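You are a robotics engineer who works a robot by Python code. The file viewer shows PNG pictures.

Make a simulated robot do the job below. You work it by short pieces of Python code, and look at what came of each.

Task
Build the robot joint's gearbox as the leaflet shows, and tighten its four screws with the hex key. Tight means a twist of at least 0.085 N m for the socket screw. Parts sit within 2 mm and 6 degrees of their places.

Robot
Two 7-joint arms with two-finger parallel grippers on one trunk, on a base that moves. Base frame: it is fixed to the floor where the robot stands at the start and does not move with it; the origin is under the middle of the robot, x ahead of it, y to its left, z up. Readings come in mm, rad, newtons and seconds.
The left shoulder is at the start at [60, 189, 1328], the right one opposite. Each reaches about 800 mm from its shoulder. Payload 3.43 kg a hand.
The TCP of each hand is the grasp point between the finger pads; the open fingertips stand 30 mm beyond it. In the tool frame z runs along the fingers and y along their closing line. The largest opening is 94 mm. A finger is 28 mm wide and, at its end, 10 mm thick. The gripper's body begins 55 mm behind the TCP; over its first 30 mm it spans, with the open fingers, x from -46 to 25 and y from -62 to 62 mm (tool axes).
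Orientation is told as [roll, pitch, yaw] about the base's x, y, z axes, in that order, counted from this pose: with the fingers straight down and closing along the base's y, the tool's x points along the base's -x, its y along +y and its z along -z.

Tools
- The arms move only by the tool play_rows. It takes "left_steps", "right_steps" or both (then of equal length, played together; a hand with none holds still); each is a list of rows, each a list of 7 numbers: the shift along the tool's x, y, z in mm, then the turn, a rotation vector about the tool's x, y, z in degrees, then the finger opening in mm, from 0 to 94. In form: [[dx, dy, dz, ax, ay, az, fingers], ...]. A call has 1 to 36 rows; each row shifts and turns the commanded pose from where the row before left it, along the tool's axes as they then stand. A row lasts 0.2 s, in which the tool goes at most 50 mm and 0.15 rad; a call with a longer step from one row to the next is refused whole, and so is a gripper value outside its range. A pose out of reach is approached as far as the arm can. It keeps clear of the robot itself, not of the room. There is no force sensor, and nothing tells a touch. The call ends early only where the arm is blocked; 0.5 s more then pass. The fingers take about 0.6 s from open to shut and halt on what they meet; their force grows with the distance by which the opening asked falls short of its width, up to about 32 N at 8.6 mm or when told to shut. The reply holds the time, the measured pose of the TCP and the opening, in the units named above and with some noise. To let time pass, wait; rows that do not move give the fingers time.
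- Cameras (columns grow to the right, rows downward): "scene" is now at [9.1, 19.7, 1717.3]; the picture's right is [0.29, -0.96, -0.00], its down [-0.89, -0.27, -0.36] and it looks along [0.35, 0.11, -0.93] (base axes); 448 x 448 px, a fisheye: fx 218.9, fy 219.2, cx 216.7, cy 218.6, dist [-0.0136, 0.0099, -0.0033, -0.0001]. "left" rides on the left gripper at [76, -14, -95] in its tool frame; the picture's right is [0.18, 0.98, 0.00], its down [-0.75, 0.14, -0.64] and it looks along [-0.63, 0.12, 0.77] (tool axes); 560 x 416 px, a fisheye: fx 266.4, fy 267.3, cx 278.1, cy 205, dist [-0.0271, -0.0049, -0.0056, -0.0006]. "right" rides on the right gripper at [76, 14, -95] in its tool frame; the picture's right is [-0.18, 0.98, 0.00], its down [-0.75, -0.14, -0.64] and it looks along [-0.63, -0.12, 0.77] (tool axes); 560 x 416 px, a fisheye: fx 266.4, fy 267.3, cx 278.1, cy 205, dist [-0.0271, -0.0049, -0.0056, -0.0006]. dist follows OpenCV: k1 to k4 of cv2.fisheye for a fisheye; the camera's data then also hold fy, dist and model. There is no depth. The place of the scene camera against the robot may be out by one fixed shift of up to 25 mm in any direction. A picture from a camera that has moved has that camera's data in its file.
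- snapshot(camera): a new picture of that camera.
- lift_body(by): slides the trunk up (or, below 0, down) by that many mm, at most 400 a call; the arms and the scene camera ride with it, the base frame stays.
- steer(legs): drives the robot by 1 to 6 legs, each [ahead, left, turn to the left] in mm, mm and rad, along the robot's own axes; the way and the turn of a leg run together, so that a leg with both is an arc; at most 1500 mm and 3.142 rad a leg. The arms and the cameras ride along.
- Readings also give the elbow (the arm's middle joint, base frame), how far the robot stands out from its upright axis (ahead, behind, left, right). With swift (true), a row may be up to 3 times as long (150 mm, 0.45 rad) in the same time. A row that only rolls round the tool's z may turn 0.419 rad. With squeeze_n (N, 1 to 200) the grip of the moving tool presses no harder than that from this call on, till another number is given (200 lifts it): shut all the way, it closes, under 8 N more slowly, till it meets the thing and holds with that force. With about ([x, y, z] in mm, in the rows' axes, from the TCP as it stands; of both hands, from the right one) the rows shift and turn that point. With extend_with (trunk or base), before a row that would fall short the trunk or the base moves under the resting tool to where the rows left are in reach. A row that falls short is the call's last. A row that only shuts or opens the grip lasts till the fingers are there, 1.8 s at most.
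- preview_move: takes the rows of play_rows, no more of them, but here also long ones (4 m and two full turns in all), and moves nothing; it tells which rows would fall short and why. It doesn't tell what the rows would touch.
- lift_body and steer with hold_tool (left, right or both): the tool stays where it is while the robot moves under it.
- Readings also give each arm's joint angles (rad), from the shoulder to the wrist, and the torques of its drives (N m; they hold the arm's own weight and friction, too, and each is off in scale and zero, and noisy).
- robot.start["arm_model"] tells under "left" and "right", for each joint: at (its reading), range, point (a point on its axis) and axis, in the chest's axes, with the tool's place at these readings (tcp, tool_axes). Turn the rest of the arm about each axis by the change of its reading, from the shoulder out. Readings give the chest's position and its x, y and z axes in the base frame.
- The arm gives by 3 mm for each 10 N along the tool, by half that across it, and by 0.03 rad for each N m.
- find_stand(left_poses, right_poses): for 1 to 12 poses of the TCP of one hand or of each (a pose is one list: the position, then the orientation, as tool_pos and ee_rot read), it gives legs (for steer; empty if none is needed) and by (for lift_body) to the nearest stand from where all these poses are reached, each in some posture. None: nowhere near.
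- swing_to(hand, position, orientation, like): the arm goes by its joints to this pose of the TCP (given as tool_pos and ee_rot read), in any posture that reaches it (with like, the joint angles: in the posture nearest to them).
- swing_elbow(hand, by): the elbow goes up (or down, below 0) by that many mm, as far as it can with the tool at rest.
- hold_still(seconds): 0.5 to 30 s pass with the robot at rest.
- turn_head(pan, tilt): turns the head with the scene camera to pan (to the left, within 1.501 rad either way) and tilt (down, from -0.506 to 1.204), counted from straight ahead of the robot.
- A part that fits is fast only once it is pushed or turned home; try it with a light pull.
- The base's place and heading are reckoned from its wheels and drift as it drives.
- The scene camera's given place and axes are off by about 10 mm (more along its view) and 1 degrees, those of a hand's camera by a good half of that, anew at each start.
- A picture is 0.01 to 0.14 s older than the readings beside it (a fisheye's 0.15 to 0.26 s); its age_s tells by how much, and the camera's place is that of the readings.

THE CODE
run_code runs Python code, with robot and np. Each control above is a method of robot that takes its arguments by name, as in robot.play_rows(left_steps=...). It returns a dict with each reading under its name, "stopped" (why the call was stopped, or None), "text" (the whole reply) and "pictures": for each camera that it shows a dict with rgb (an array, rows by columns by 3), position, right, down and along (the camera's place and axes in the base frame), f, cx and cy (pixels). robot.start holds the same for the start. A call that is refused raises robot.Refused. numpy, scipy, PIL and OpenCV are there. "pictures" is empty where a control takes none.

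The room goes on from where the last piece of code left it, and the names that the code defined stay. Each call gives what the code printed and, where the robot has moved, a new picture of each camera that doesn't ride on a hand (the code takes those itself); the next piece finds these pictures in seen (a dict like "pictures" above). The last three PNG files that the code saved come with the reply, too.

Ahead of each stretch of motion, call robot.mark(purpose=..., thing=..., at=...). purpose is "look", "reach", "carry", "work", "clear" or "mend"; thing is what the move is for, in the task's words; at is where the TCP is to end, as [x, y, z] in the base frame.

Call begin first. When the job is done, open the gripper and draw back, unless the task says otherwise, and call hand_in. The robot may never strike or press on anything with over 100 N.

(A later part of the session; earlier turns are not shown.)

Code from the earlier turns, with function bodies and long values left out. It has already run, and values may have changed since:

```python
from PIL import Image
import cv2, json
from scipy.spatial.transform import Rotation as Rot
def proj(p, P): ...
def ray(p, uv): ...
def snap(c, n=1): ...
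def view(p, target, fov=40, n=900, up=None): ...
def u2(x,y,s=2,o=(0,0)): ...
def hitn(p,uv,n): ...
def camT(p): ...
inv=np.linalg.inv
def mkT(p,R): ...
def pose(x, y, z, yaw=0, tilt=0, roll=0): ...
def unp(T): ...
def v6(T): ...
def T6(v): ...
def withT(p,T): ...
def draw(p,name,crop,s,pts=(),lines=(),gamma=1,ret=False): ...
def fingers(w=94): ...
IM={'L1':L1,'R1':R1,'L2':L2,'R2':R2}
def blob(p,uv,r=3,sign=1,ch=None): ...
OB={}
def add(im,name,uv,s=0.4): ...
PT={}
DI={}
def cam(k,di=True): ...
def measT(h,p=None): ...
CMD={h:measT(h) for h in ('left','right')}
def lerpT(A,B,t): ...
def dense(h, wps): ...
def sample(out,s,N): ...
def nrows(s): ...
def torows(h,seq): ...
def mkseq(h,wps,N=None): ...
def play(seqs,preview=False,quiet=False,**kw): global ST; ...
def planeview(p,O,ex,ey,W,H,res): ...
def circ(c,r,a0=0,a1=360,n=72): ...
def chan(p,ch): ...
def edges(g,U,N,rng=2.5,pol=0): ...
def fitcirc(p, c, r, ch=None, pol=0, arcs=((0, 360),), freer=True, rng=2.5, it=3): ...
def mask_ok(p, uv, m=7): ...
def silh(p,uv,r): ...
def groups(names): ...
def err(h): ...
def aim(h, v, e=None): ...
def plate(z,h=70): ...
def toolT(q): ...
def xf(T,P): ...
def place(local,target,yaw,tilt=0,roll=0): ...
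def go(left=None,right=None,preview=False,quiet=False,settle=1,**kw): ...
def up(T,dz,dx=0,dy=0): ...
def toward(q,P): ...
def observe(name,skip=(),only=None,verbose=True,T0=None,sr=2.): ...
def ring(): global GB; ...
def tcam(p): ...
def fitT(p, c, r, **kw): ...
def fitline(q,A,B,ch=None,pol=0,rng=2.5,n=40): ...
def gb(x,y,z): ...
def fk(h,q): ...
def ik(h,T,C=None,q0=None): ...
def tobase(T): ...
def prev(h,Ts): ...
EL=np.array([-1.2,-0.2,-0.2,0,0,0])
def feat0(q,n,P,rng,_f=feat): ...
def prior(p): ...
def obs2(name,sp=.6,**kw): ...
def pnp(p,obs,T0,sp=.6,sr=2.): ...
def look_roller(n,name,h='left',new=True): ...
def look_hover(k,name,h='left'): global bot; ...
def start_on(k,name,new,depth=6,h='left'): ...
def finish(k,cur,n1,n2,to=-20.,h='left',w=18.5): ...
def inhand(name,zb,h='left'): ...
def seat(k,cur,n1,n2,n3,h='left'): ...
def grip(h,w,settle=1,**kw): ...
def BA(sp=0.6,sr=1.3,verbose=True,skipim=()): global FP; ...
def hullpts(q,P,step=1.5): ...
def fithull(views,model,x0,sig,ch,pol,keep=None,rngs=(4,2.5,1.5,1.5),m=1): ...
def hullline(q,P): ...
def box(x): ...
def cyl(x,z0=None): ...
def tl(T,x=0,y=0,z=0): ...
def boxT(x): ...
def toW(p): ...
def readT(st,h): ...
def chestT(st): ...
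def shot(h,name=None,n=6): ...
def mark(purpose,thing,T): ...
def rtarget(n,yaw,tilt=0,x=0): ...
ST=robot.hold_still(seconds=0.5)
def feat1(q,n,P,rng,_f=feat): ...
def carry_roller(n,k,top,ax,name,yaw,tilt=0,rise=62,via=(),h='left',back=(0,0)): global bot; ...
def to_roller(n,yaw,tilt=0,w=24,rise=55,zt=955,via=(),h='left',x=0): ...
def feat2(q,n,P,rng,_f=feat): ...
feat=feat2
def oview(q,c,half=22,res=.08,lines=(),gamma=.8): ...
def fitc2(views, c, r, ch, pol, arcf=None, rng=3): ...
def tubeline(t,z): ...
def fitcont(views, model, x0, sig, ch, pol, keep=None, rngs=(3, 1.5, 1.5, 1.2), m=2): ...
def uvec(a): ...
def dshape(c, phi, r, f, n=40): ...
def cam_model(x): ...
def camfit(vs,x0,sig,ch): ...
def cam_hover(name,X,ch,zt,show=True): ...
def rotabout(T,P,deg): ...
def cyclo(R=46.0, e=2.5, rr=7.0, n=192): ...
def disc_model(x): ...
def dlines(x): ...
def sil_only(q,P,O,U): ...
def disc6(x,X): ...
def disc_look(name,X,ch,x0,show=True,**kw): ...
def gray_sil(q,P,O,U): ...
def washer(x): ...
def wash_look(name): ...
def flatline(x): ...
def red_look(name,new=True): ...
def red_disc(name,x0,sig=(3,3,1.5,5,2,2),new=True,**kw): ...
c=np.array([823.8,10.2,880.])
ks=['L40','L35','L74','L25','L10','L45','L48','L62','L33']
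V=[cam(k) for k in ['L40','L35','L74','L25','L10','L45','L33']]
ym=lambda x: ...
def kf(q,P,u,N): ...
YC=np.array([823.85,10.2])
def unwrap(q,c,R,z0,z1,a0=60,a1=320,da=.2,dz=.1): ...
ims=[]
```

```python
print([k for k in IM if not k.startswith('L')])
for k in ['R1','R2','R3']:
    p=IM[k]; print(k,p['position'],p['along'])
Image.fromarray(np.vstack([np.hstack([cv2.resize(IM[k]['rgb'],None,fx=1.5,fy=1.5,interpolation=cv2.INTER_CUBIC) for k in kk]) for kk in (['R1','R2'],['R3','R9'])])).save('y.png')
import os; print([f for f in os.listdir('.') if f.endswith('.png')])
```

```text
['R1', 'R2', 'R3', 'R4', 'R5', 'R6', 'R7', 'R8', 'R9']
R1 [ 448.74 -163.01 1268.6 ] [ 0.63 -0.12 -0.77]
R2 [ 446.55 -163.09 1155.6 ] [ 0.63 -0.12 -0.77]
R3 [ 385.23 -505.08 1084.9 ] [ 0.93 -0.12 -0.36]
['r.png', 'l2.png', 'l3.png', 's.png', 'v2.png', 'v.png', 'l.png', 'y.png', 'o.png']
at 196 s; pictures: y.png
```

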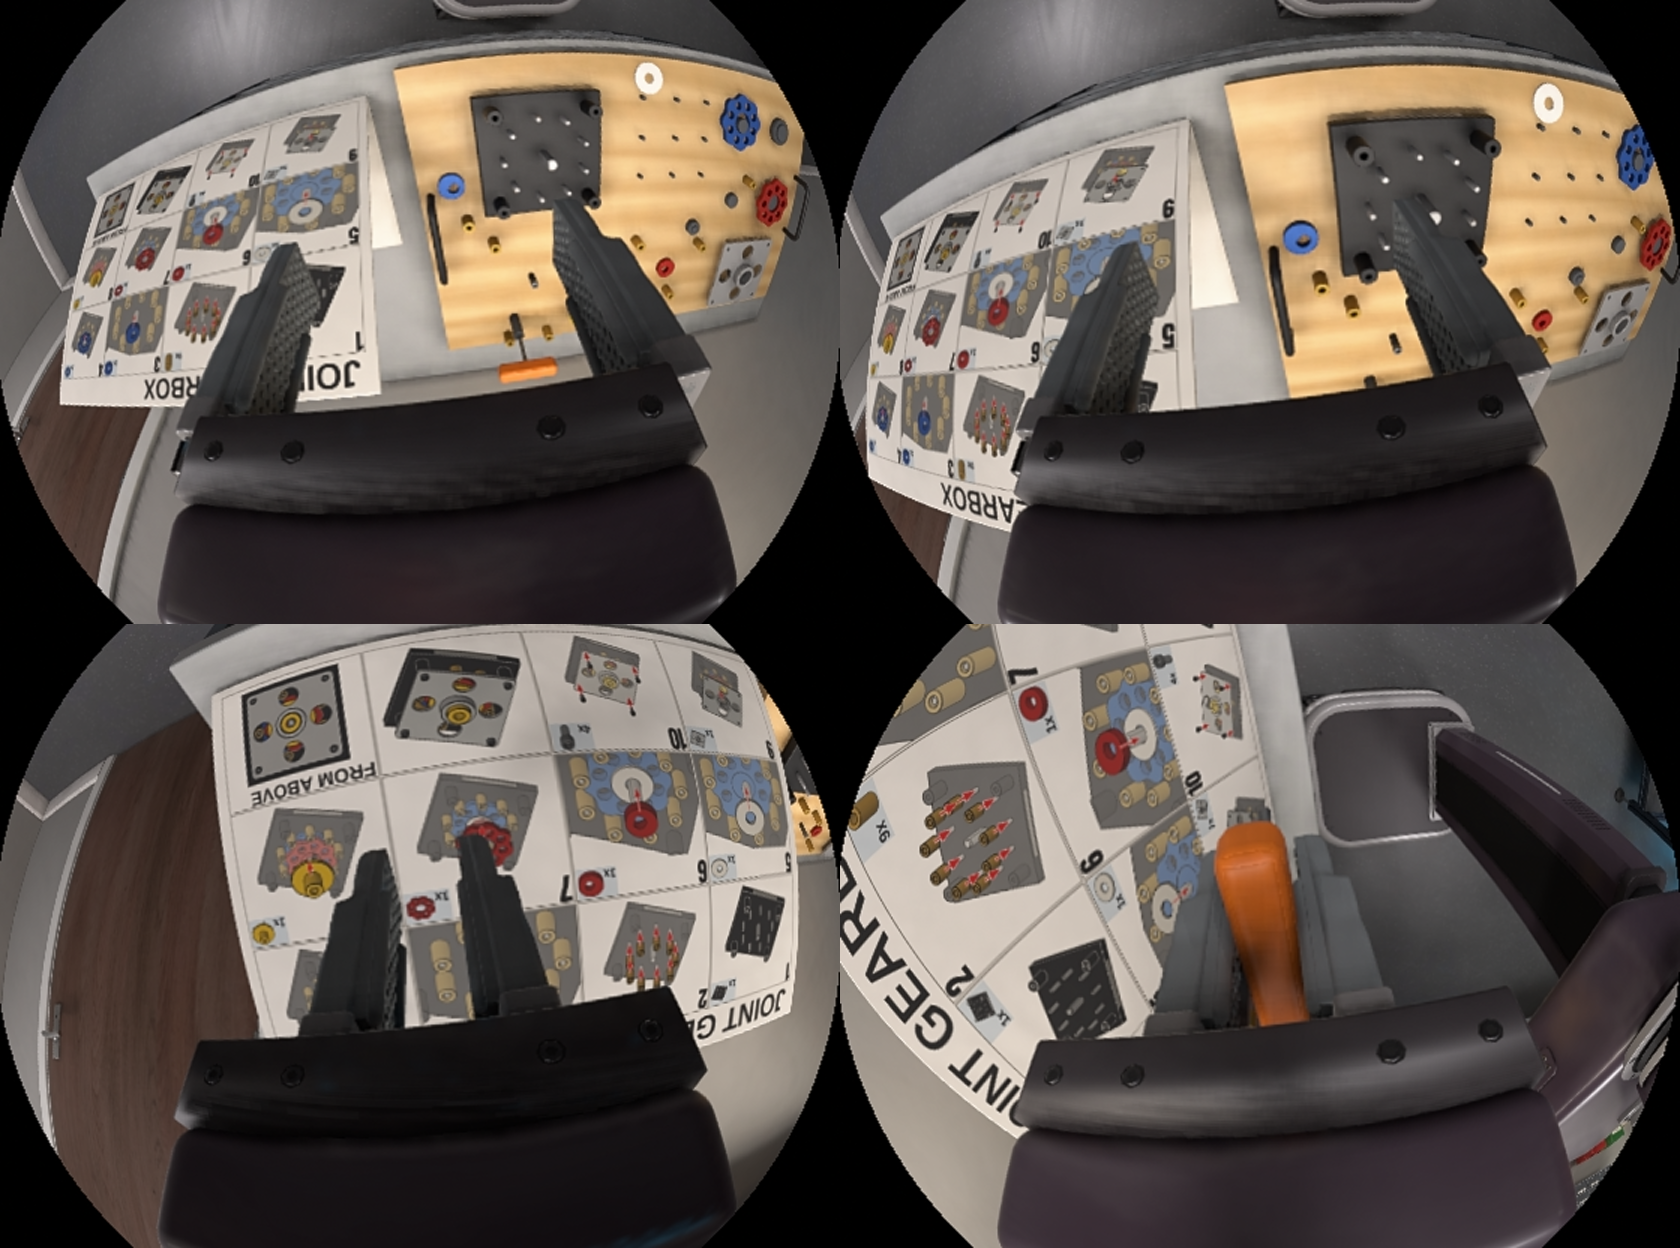

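```python
q=cam('R3')
def zoomat(q,u,fov,n=750):
    P=q['position']+200*ray(q,np.array(u,float)); im=view(q,P,fov=fov,n=n,up=[0.5,0,1.]); return im
ims=[zoomat(q,(208,157),24),zoomat(q,(198,68),24),zoomat(q,(303,48),26),zoomat(q,(176,207),10)]
Image.fromarray(np.vstack([np.hstack(ims[:2]),np.hstack(ims[2:])])).save('y.png')
```

```text
at 196 s; pictures: y.png
```

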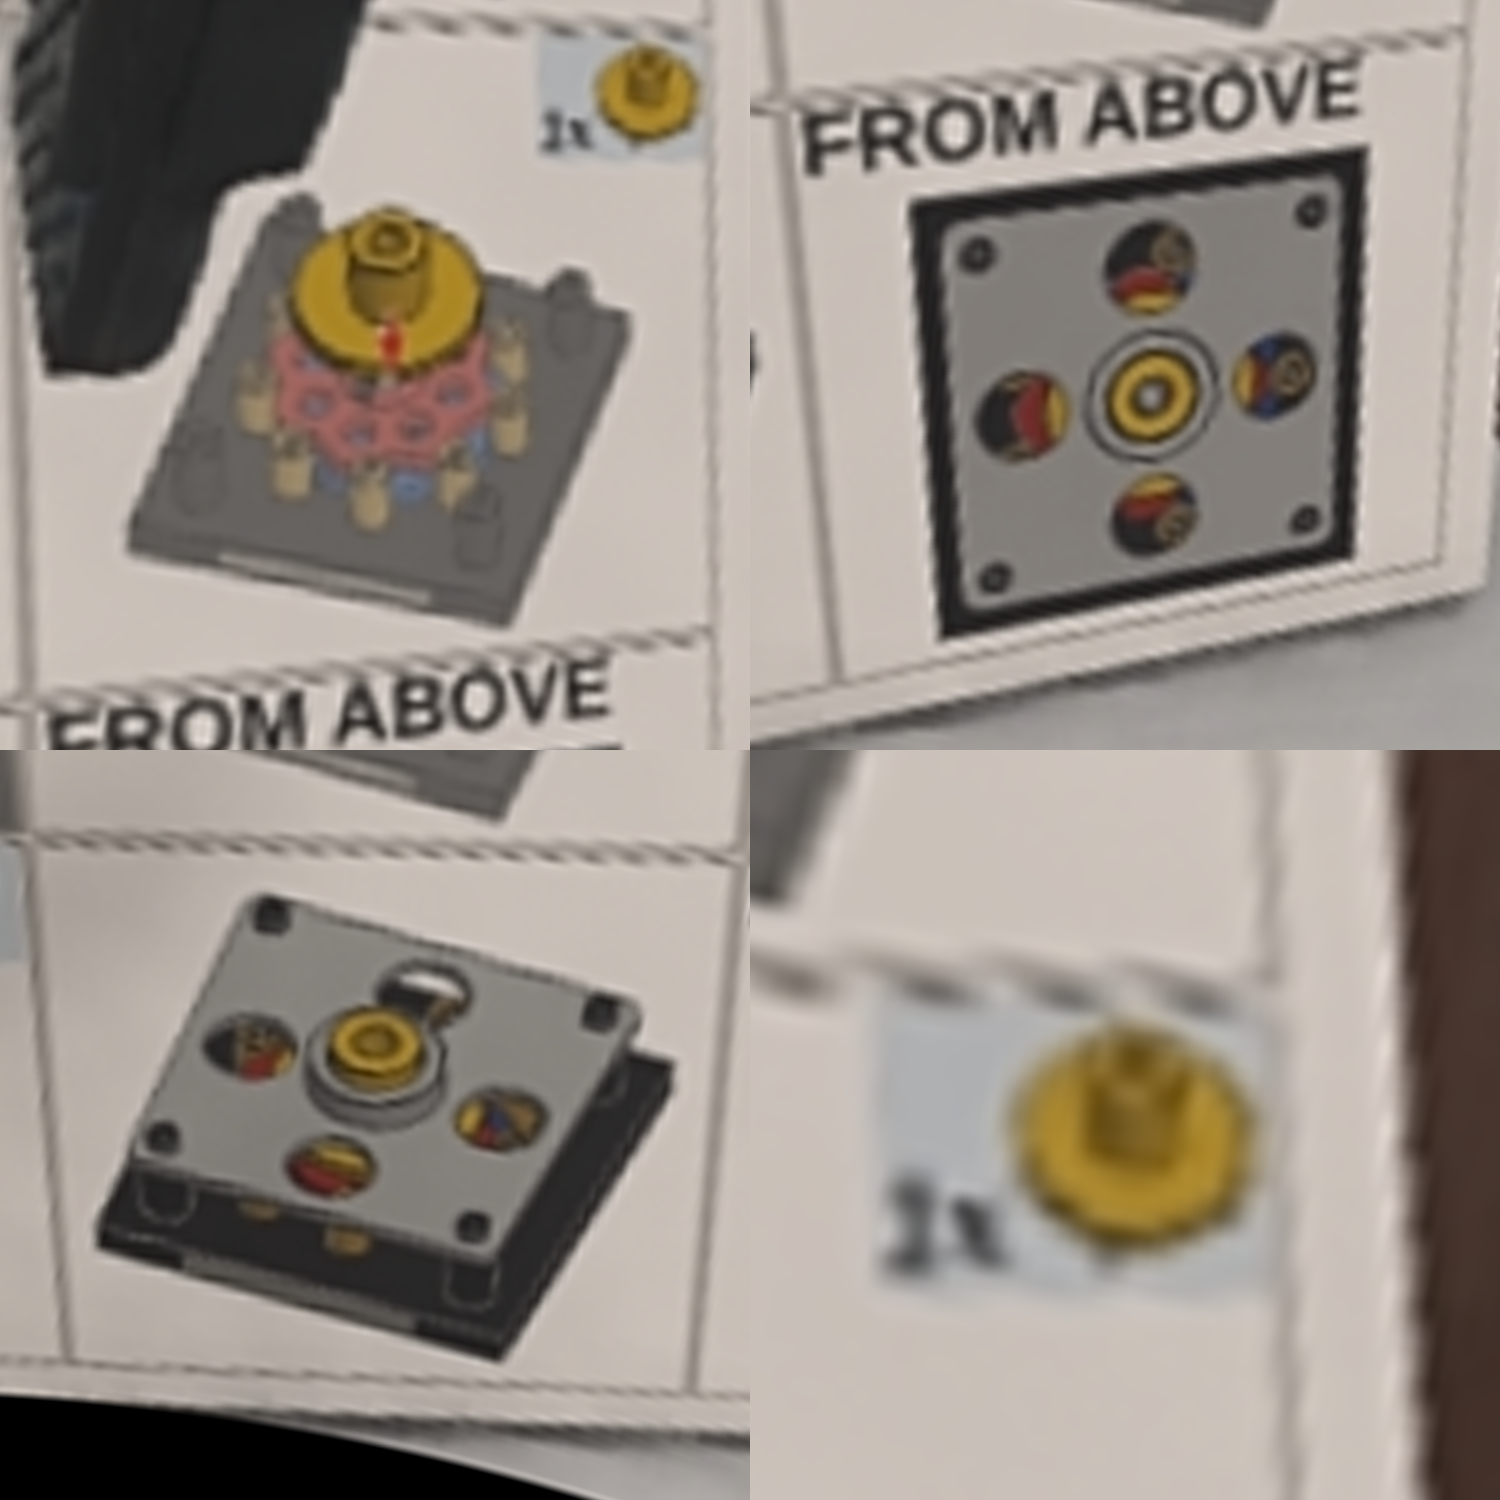

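```python
EL[:]=[0.6,-0.6,0.2,0,0,0]
Ty=aim('left',unp(place(np.array([0,0,20.]),[YC[0],YC[1],896.3],0,10)),EL); print(unp(Ty))
wp=[(up(CMD['left'],36),None,25,20),(up(Ty,48,-8),46,48,30),(Ty,46,18)]
go(left=wp,preview=True)
print(ik('left',Ty))
```

```text
[819.78  10.8  915.8    0.    10.     0.  ]
11 rows: every row is in reach
(array([-0.17,  1.16,  0.18,  1.  , -0.05,  0.62,  0.21]), array([ 0.,  0., -0.,  0., -0.,  0.]))
at 196 s; pictures: scene
```

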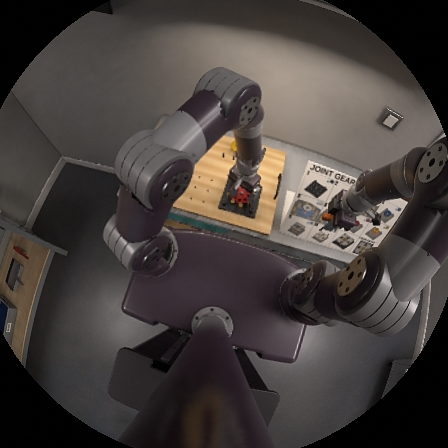

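```python
mark('reach','yellow output',Ty)
go(left=wp,settle=3)
shot('left','L87',8); q=obs2('L87'); Tt=toolT(q); print(unp(Tt)-unp(CMD['left']))
def ylines(c,ph,R=np.eye(3)):
    ls=[circ([0,0,0],6),circ([0,0,0],13.6),circ([0,0,-25.7],33.3),circ([0,0,-31],33.3)]+[circ(26.4*uvec(ph+90.*k)+[0,0,-48.7],3) for k in range(4)]
    return [np.array(l)@R.T+c for l in ls]
draw(q,'l.png',(100,0,470,290),4,lines=ylines(np.r_[YC,904.7],7.6),gamma=.7)
```

```text
left 13 rows t 199.1 cmd [819.78  10.8  915.8    0.    10.     0.  ] err [-0.57 -0.19 -0.76 -0.2  -0.09  0.07] w 46.4
L87 DI [ 0.28  0.86  0.69 -0.73  0.84 -1.14] {'yhub': [-0.0, -0.0], 'tube': [0.2, 0.0]}
[ 0.48  0.42 -0.49 -0.12 -0.05  0.06]
at 199 s; pictures: scene, l.png
```

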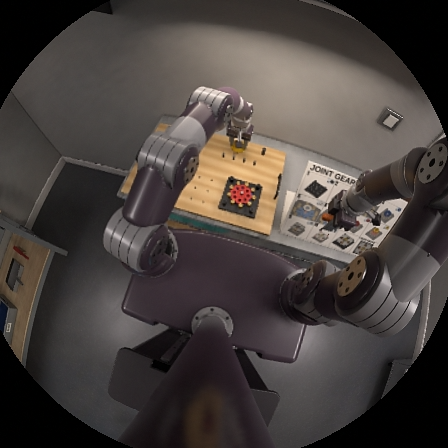

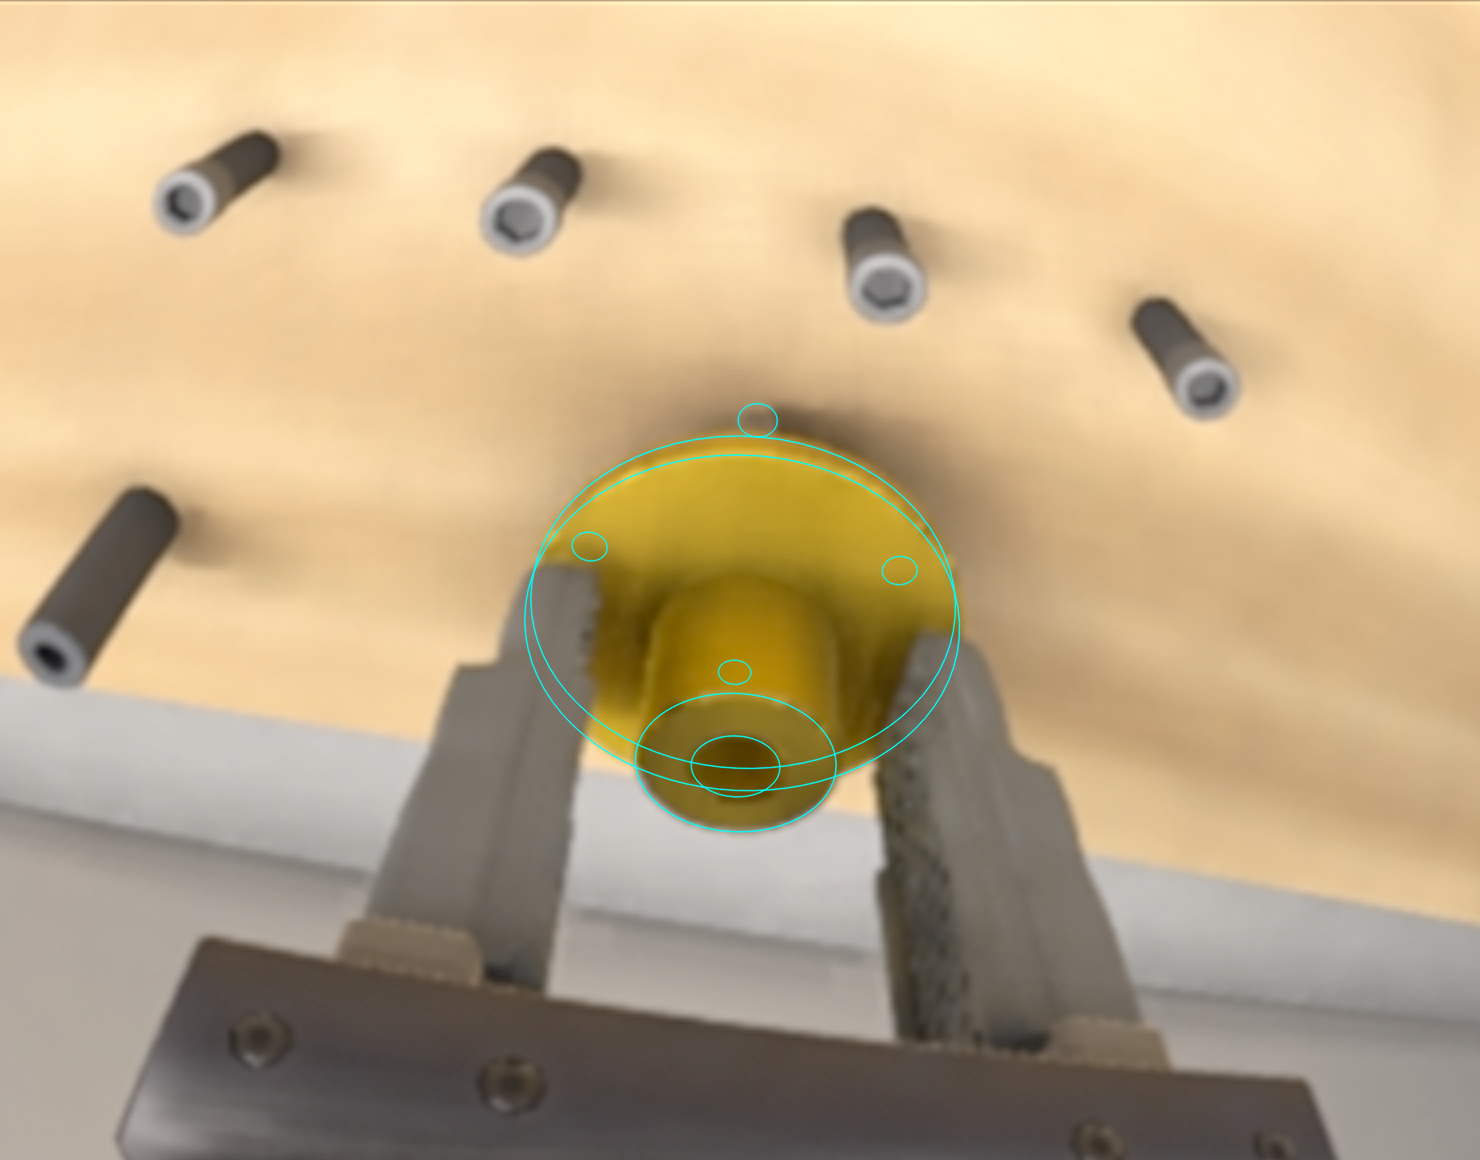

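```python
T=up(CMD['left'],0,0,-0.8)
play({'left':[(T,34),(T,0),(T,0)]},squeeze_n=12)
shot('left','L88',10); q=obs2('L88'); Tt=toolT(q); print(unp(Tt)-unp(CMD['left']))
print(fitcirc(q,[823.8,10.2,904.7],6,(1,1,0),1))
a=draw(cam('L87'),'l.png',(230,80,340,215),7,gamma=.7,ret=True); b=draw(q,'l.png',(230,80,340,215),7,gamma=.7,ret=True)
Image.fromarray(np.hstack([a,b])).save('l.png')
```

```text
left 3 rows t 201.4 cmd [819.78  10.   915.8    0.    10.     0.  ] err [-0.63  0.36  0.28 -0.2   0.08 -0.07] w 27.1
L88 DI [-0.37  0.27  1.39  0.01  2.01  0.53] {'yhub': [-0.1, 0.1], 'tube': [0.2, -0.1]}
[ 0.6   0.45 -0.39 -0.15  0.06  0.02]
(array([824.59,  10.89, 904.7 ]), np.float64(6.827301203679019), 0.25934462339440234)
at 201 s; pictures: scene, l.png
```

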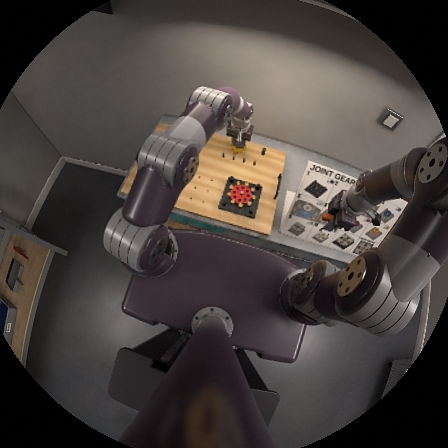

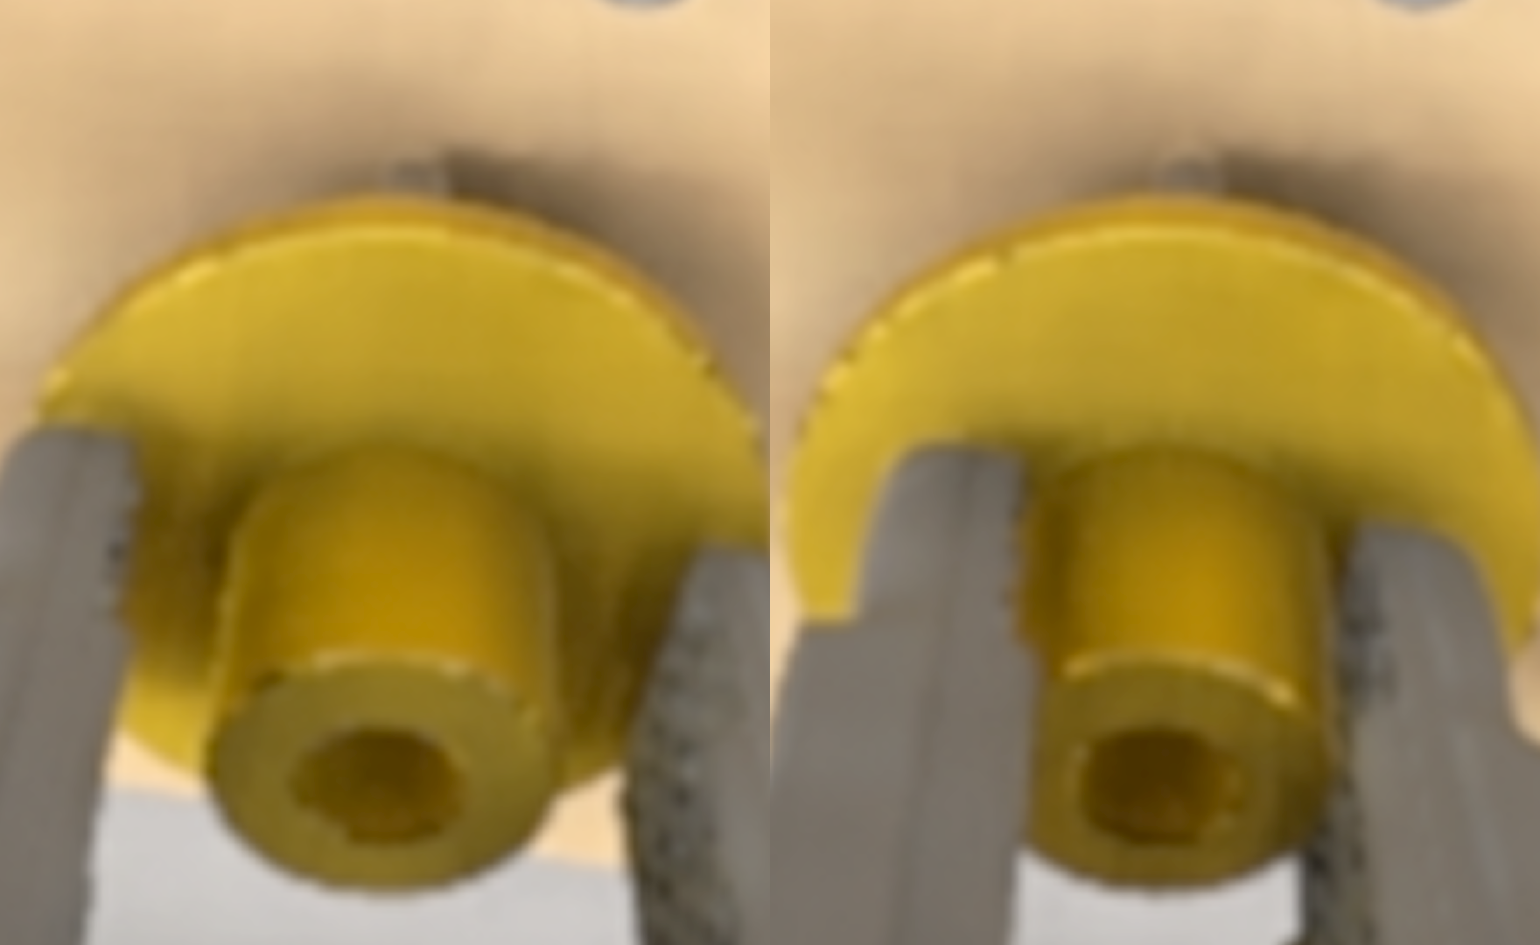

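```python
SC0={'sc0':[762.5,-74.5,878.],'sc1':[762.5,-29.5,878.],'sc2':[762.5,15.5,878.],'sc3':[762.5,60.4,878.]}
rowsim=[]
for n,P in SC0.items():
    P=np.array(P); L=[]
    for k,p in IM.items():
        if k.endswith('g') or k not in DI: continue
        q=cam(k); d=q['position']-P
        if np.linalg.norm(d)<215 and d[2]/np.linalg.norm(d)>.55 and mask_ok(q,proj(q,P),8): L.append((np.linalg.norm(d),k))
    L=[k for d,k in sorted(L)][:10]; print(n,L)
    ims=[]
    for k in L:
        im=oview(cam(k),P,half=8,res=.1,lines=[circ(P,4.25)]); cv2.putText(im,k,(2,14),0,.5,(255,0,0),1); ims.append(im)
    while len(ims)<10: ims.append(ims[0]*0)
    rowsim.append(np.hstack(ims))
Image.fromarray(np.vstack(rowsim)).save('y.png')
```

```text
sc0 ['L88', 'L87', 'L45', 'R5', 'R6']
sc1 ['L88', 'L87', 'L74', 'L75', 'L45', 'L15']
sc2 ['L87', 'L88', 'L74', 'L75', 'L25', 'L15']
sc3 ['L74', 'L75', 'L25', 'L87', 'L88', 'L10', 'L20']
Traceback (most recent call last):
  File "code107", line 15, in <module>
    Image.fromarray(np.vstack(rowsim)).save('y.png')
                    ~~~~~~~~~^^^^^^^^
ValueError: all the input array dimensions except for the concatenation axis must match exactly, but along dimension 1, the array at index 0 has size 1600 and the array at index 3 has size 1610
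at 201 s; pictures: none, as the robot has not moved
```

```python
def grid(rows,name):
    h=min(i.shape[0] for r in rows for i in r); w=min(i.shape[1] for r in rows for i in r); n=max(len(r) for r in rows)
    Image.fromarray(np.vstack([np.hstack([i[:h,:w] for i in r]+[np.zeros((h,w,3),np.uint8)]*(n-len(r))) for r in rows])).save(name)
SV={'sc0':['L88','L87','L45','R5','R6'],'sc1':['L88','L87','L74','L45','L15'],'sc2':['L87','L88','L74','L25','L15'],'sc3':['L87','L88','L74','L25','L10','L20']}
R_=[]
for n,ks in SV.items():
    P=np.array(SC0[n]); ims=[]
    for k in ks:
        im=oview(cam(k),P,half=8,res=.06,lines=[circ(P,4.25)]); cv2.putText(im,k,(2,14),0,.5,(255,0,0),1); ims.append(im)
    R_.append(ims)
grid(R_,'y.png')
```

```text
at 201 s; pictures: y.png
```

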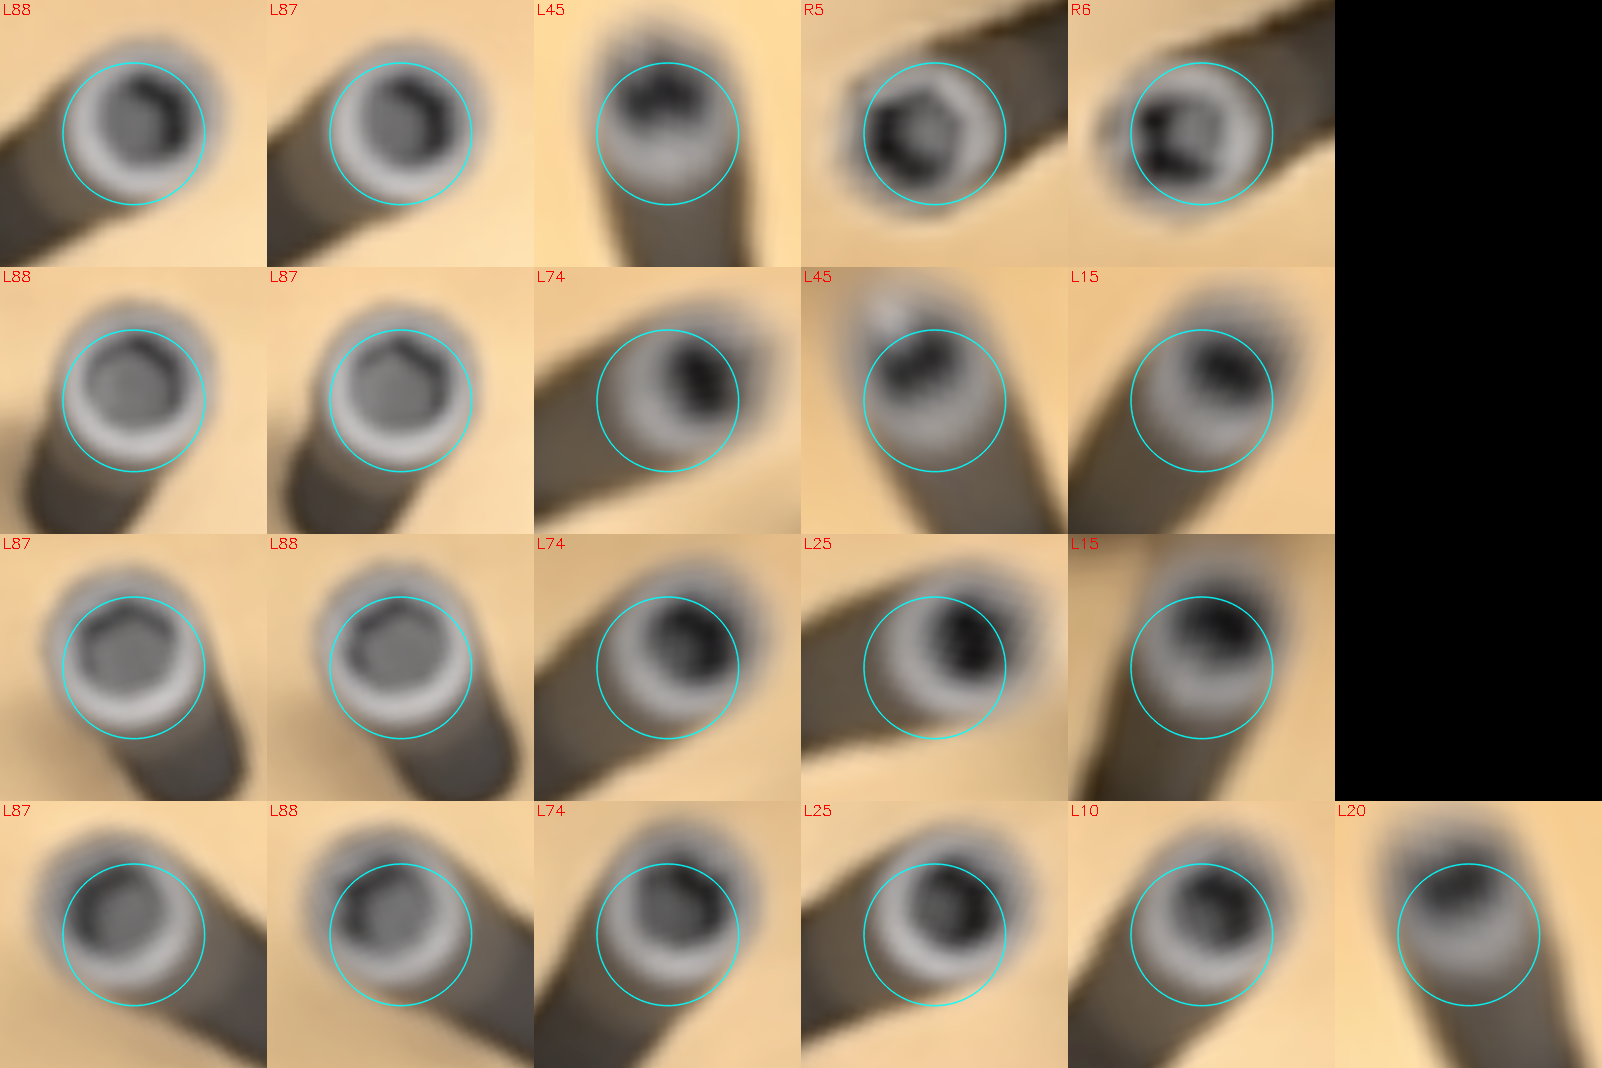

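```python
def headm(x): return np.r_[circ(x[:3],x[3],0,350,36),circ([x[0],x[1],x[2]-5.5],x[3],0,350,36)]
def headfit(V,x0,sig=(2,2,2,.5),ch=(1,0,-1),pol=1,m=1):
    x=np.array(x0,float)
    kp=lambda q,P,u,N:P[:,2]>x0[2]-5.0
    return fithull(V,headm,x0,sig,ch,pol,keep=kp,rngs=(2.5,1.5,1.2,1.2),m=m)
SCR={}
for n,ks in SV.items():
    x,e=headfit([cam(k) for k in ks],np.r_[SC0[n],5]+[.5,0,1.2,0]); SCR[n]=x; print(n,x,e)
    for k in ks:
        y,e=headfit([cam(k)],x,sig=(2,2,.001,.5)); print('   ',k,y-x,round(e,2))
```

```text
sc0 [762.79 -74.34 879.5    4.65] 0.16308386332347524
    L88 [ 0.12 -0.18  0.   -0.01] 0.07
    L87 [-0.01  0.15 -0.    0.01] 0.09
    L45 [-0.15 -0.14 -0.   -0.14] 0.08
    R5 [-0.01  0.03  0.    0.05] 0.08
    R6 [-0.1   0.15  0.    0.02] 0.07
sc1 [762.97 -29.38 879.67   4.67] 0.19599640861686657
    L88 [ 0.12 -0.08  0.    0.03] 0.06
    L87 [-0.08  0.19 -0.    0.05] 0.07
    L74 [-0.   -0.16  0.   -0.12] 0.07
    L45 [-0.    0.02 -0.   -0.08] 0.08
    L15 [-0.08 -0.34  0.   -0.15] 0.09
sc2 [763.22  15.57 879.79   4.68] 0.24679685144415
    L87 [-0.18  0.15  0.    0.09] 0.07
    L88 [ 0.06 -0.1   0.    0.09] 0.06
    L74 [-0.02 -0.12  0.   -0.07] 0.06
    L25 [ 0.26 -0.09  0.   -0.05] 0.08
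    L15 [-0.46 -0.02 -0.   -0.07] 0.09
sc3 [763.46  60.44 879.75   4.67] 0.29246730384868186
    L87 [-0.1   0.23  0.    0.01] 0.08
    L88 [0.13 0.03 0.   0.01] 0.09
    L74 [ 0.07 -0.15  0.   -0.  ] 0.09
    L25 [ 0.28 -0.06  0.   -0.05] 0.08
    L10 [-0.58  0.07 -0.   -0.05] 0.07
    L20 [-0.25  0.03 -0.   -0.14] 0.07
at 201 s; pictures: none, as the robot has not moved
```

```python
for n in SCR: PT[n]=np.r_[SCR[n][:2],879.7]
def feat3(q,n,P,rng,_f=feat):
    if n.startswith('sc'):
        d=q['position']-P
        if d[2]/np.linalg.norm(d)<.55 or np.linalg.norm(d)>230 or not mask_ok(q,proj(q,P),12): return None
        y,e=headfit([q],np.r_[P,4.68],sig=(2,2,.001,.3))
        return (proj(q,y[:3]),.3) if e<.15 and abs(y[3]-4.68)<.3 else None
    return _f(q,n,P,rng)
feat=feat3
q7=obs2('L87'); q=obs2('L88',skip=['yhub']); Tt=toolT(q); print(unp(Tt)-unp(CMD['left']))
V=[cam(k) for k in ['L40','L35','L74','L25','L10','L45','L87']]
def kf(q,P,u,N):
    a=proj(q,np.r_[YC,904.7]); b=proj(q,np.r_[YC,879.]); t=np.clip(((u-b)@(a-b))/((a-b)@(a-b)),0,1); 
    return np.linalg.norm(u-(b+t[:,None]*(a-b)),axis=1)>15*266/np.linalg.norm(q['position']-[823.8,10.2,900])*1.3
yf,e=fithull(V,ym,[823.8,10.2,879,33.5,873.5],[2,2,3,3,3],(1,1,-2),-1,keep=kf); print('flange',yf,e)
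for k in ['L87','L88','L40']:
    print(k,fithull([cam(k)],ym,yf,[2,2,.001,1,.001],(1,1,-2),-1,keep=kf))
```

```text
L87 DI [ 0.05  0.89  0.79 -0.52  0.95 -1.13] {'tube': [0.3, -0.0], 'sc0': [-0.1, -0.1], 'sc1': [-0.0, -0.0], 'sc2': [0.0, 0.1], 'sc3': [-0.1, -0.1]}
L88 DI [-0.2   0.17  1.38  0.02  1.67 -0.24] {'tube': [0.1, -0.0], 'sc0': [-0.0, 0.0], 'sc1': [0.0, -0.0], 'sc2': [0.0, 0.0], 'sc3': [-0.1, -0.0]}
[ 0.51  0.56 -0.47 -0.13  0.07 -0.02]
flange [824.03  10.24 878.93  33.32 872.81] 0.31081309806120316
L87 (array([823.63,  10.61, 878.93,  33.01, 872.81]), 0.3222071263142877)
L88 (array([824.03,  10.38, 878.93,  33.46, 872.81]), 0.34826164274567945)
L40 (array([824.12,  10.31, 878.93,  33.39, 872.81]), 0.37211273126777517)
at 201 s; pictures: none, as the robot has not moved
```

```python
YC=np.array([823.95,10.35])
ims=[]
for k in ['L87','L88']:
    q_=cam(k); P=np.r_[YC,858]+26.4*uvec(187.6)
    ims.append(oview(q_,P,half=10,res=.03,lines=[circ(P,3)],gamma=1.0))
for k in ['L45','L25']:
    q_=cam(k); P=np.r_[YC,858]+26.4*uvec(187.6 if k=='L45' else 97.6)
    u=proj(q_,P+[0,0,3]); im=draw(q_,'y.png',(u[0]-12,u[1]-12,u[0]+12,u[1]+12),28,lines=[circ(P+[0,0,z],3) for z in (-2,6)],gamma=.7,ret=True); ims.append(im)
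grid([ims[:2],ims[2:]],'y.png')
print(xf(inv(Tt),np.r_[YC,904.7]),xf(inv(Tt),np.r_[YC,896]),xf(inv(Tt),np.r_[YC,856]))
```

```text
[-1.75 -0.2  11.1 ] [-0.23 -0.2  19.67] [ 6.76 -0.18 59.05]
at 201 s; pictures: y.png
```

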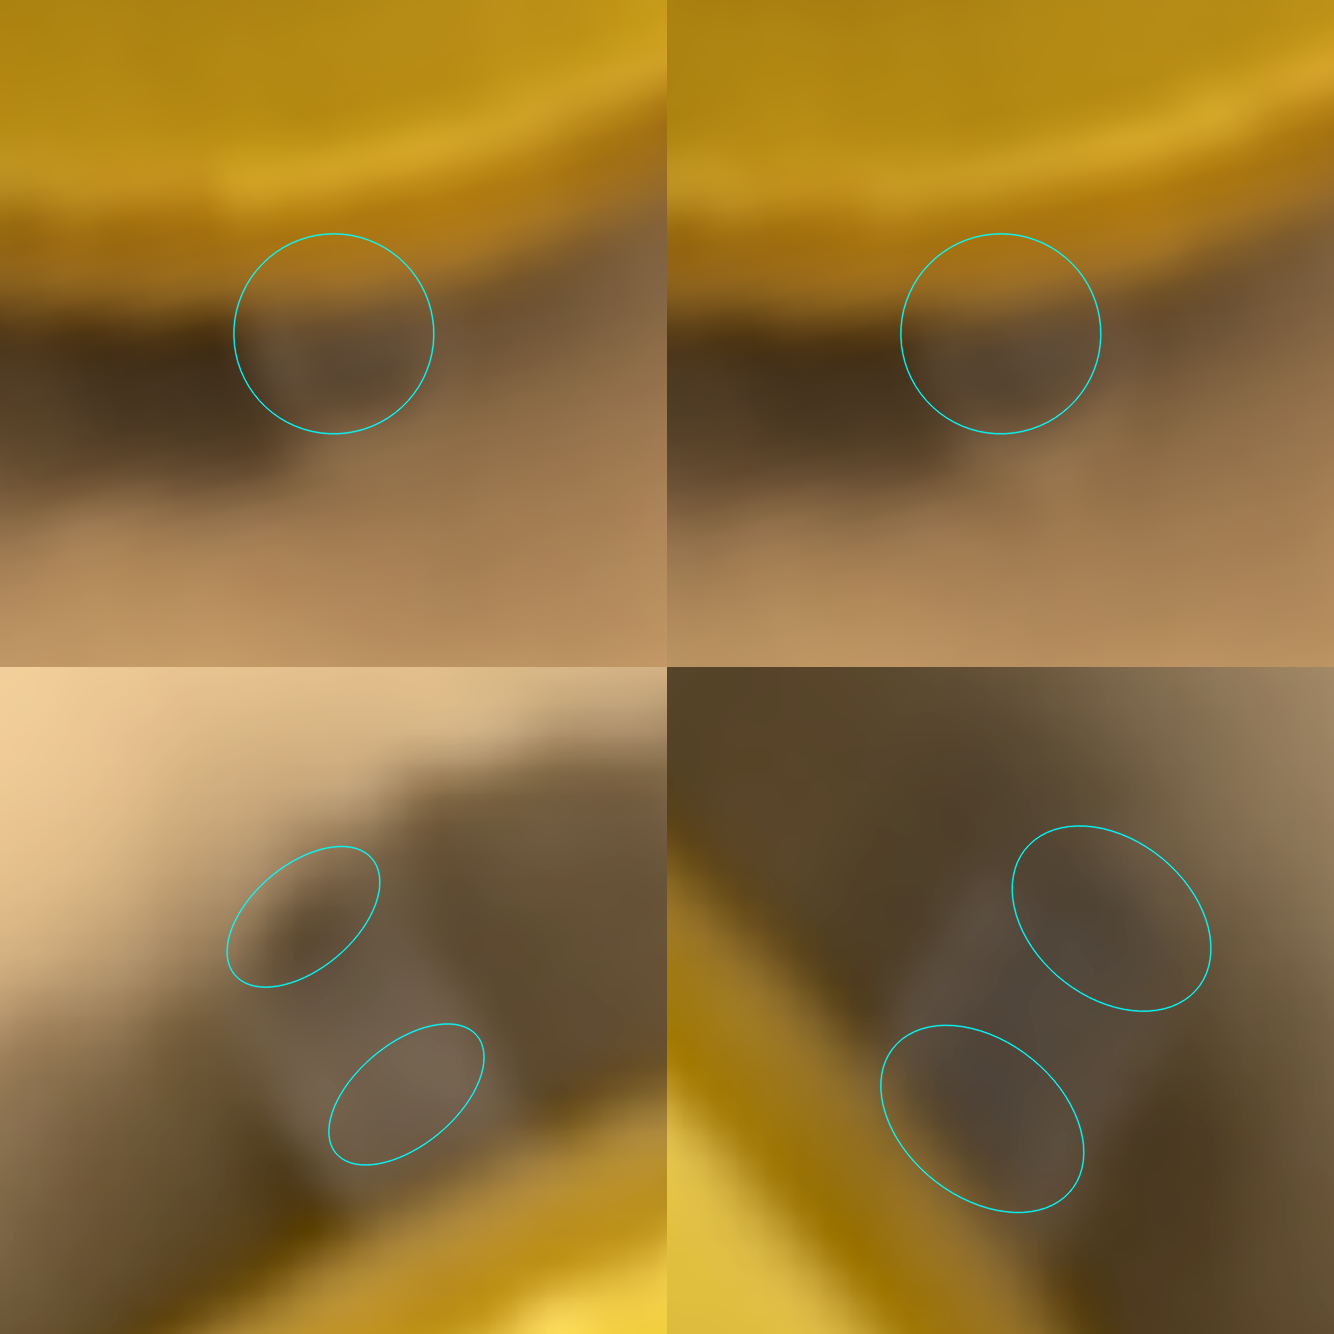

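```python
Rz=lambda d:Rot.from_euler('z',d,degrees=True).as_matrix()
YIN=inv(Tt)@mkT(np.r_[YC,904.7],Rz(7.8))
EL[:]=[0.6,-0.9,0.3,-0.05,0.04,-0.1]
def ytarget(z,yaw=0.2): return aim('left',unp(mkT(np.r_[GB[:2],z],Rz(yaw))@inv(YIN)),EL)
Th=ytarget(942.5); print(unp(Th))
mark('carry','yellow output',Th)
go(left=[(up(CMD['left'],66),None,32,30),(up(Th,30),None,48,22),(Th,None,13)],settle=3)
shot('left','L89',10); q=obs2('L89',skip=['pin%d'%k for k in range(5)]+['shaft']); Tt=toolT(q); print(unp(Tt)-unp(CMD['left']))
Y=Tt@YIN; print(Y[:3,3]-np.r_[GB[:2],0],Rot.from_matrix(Y[:3,:3]).as_euler('xyz',degrees=True), xf(Y,np.array([0,0,-48.7]))-np.r_[GB[:2],0])
RDH=[circ(np.r_[592.37,-56.15,890.5]+26.4*uvec(0.62+45.*k),5.75) for k in range(8)]
draw(q,'l.png',(150,20,420,240),5,lines=ylines(Y[:3,3],0,Y[:3,:3])+RDH[3:6],gamma=.7)
```

```text
[588.52 -56.85 952.83  -7.68  10.03   0.08]
left 13 rows t 204.9 cmd [588.52 -56.85 952.83  -7.68  10.03   0.08] err [-0.34 -1.72 -0.79 -0.14  0.31  0.02] w 27.1
L89 DI [ 0.3   1.2  -0.18  3.    1.8  -3.53] {'pin5': [0.1, -0.1], 'pin6': [0.1, 0.0], 'pin7': [0.1, 0.0], 'pin8': [0.1, -0.1], 'p01': [0.1, 0.1], 'p02': [0.1, 0.1], 'p10': [0.1, -0.0], 'p11': [0.0, -0.1], 'p12': [0.0, -0.0], 'p20': [0.0, -0.2], 'p21': [0.0, -0.1], 'p22': [-0.0, -0.2], 'so0': [-0.2, 0.1], 'so3': [-0.1, 0.1]}
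[-0.01 -1.13 -0.09  0.09  0.15 -0.11]
[ -0.59  -0.22 942.12] [-0.02 -0.11  0.34] [ -0.5   -0.24 893.42]
at 205 s; pictures: scene, l.png
```

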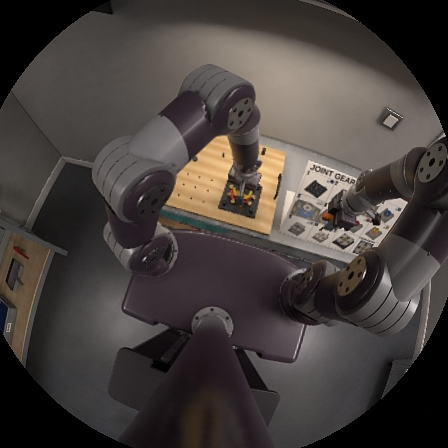

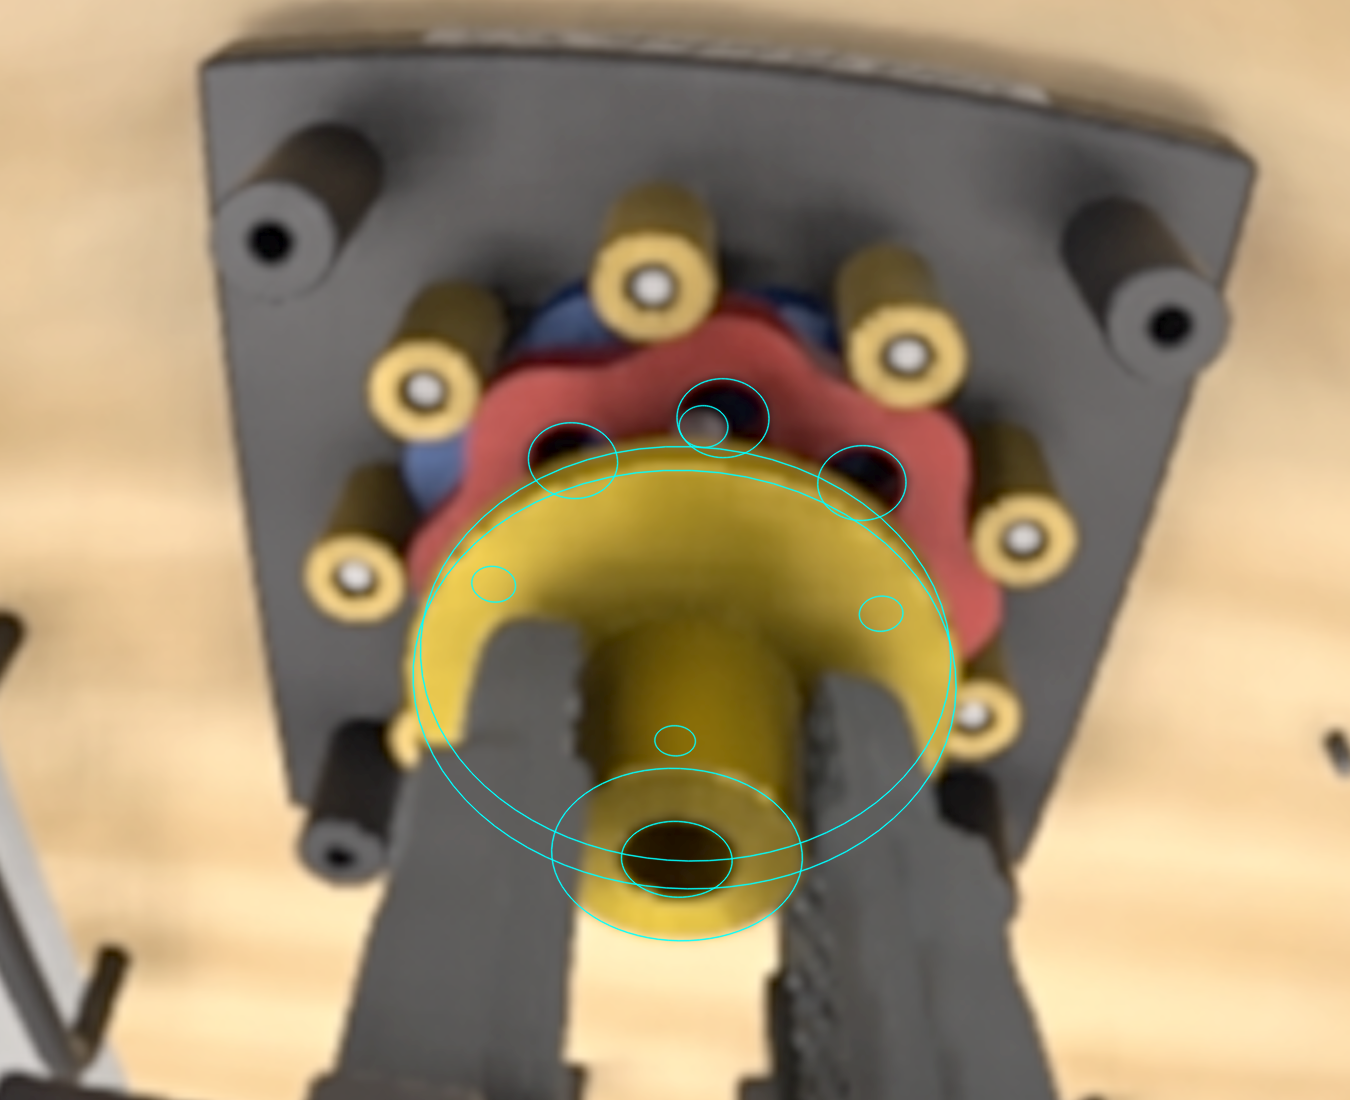

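```python
def ycheck(name):
    shot('left',name,10); q=obs2(name,skip=['pin%d'%k for k in range(5)]+['shaft'],verbose=False); Tt=toolT(q); print('true-cmd',unp(Tt)-unp(CMD['left']),ST['left_joint torques'])
    Y=Tt@YIN; print('hub',Y[:3,3]-np.r_[GB[:2],0],Rot.from_matrix(Y[:3,:3]).as_euler('xyz',degrees=True))
    draw(q,'l.png',(150,20,420,240),5,lines=ylines(Y[:3,3],0,Y[:3,:3])+RDH[3:6],gamma=.7); return Tt,Y
print(ST['left_joint torques'])
T1=up(CMD['left'],-1.5,0.5,0.35); T2=up(T1,-8)
mark('carry','yellow output',T2)
go(left=[(T1,None,2,0.5),(T2,None,3)],settle=2)
Tt,Y=ycheck('L90')
```

```text
[-0.1, -10.76, -8.34, -2.79, 0.05, -0.17, -0.02]
left 7 rows t 207.0 cmd [589.02 -56.5  943.33  -7.68  10.03   0.08] err [-1.09 -1.   -0.88 -0.08 -0.04 -0.12] w 27.1
true-cmd [-0.17 -0.93 -1.08  0.06 -0.   -0.11] [0.07, -9.81, -8.17, -2.29, 0.07, -0.13, -0.02]
hub [ -0.27   0.33 931.62] [-0.    0.04  0.31]
at 207 s; pictures: scene, l.png
```

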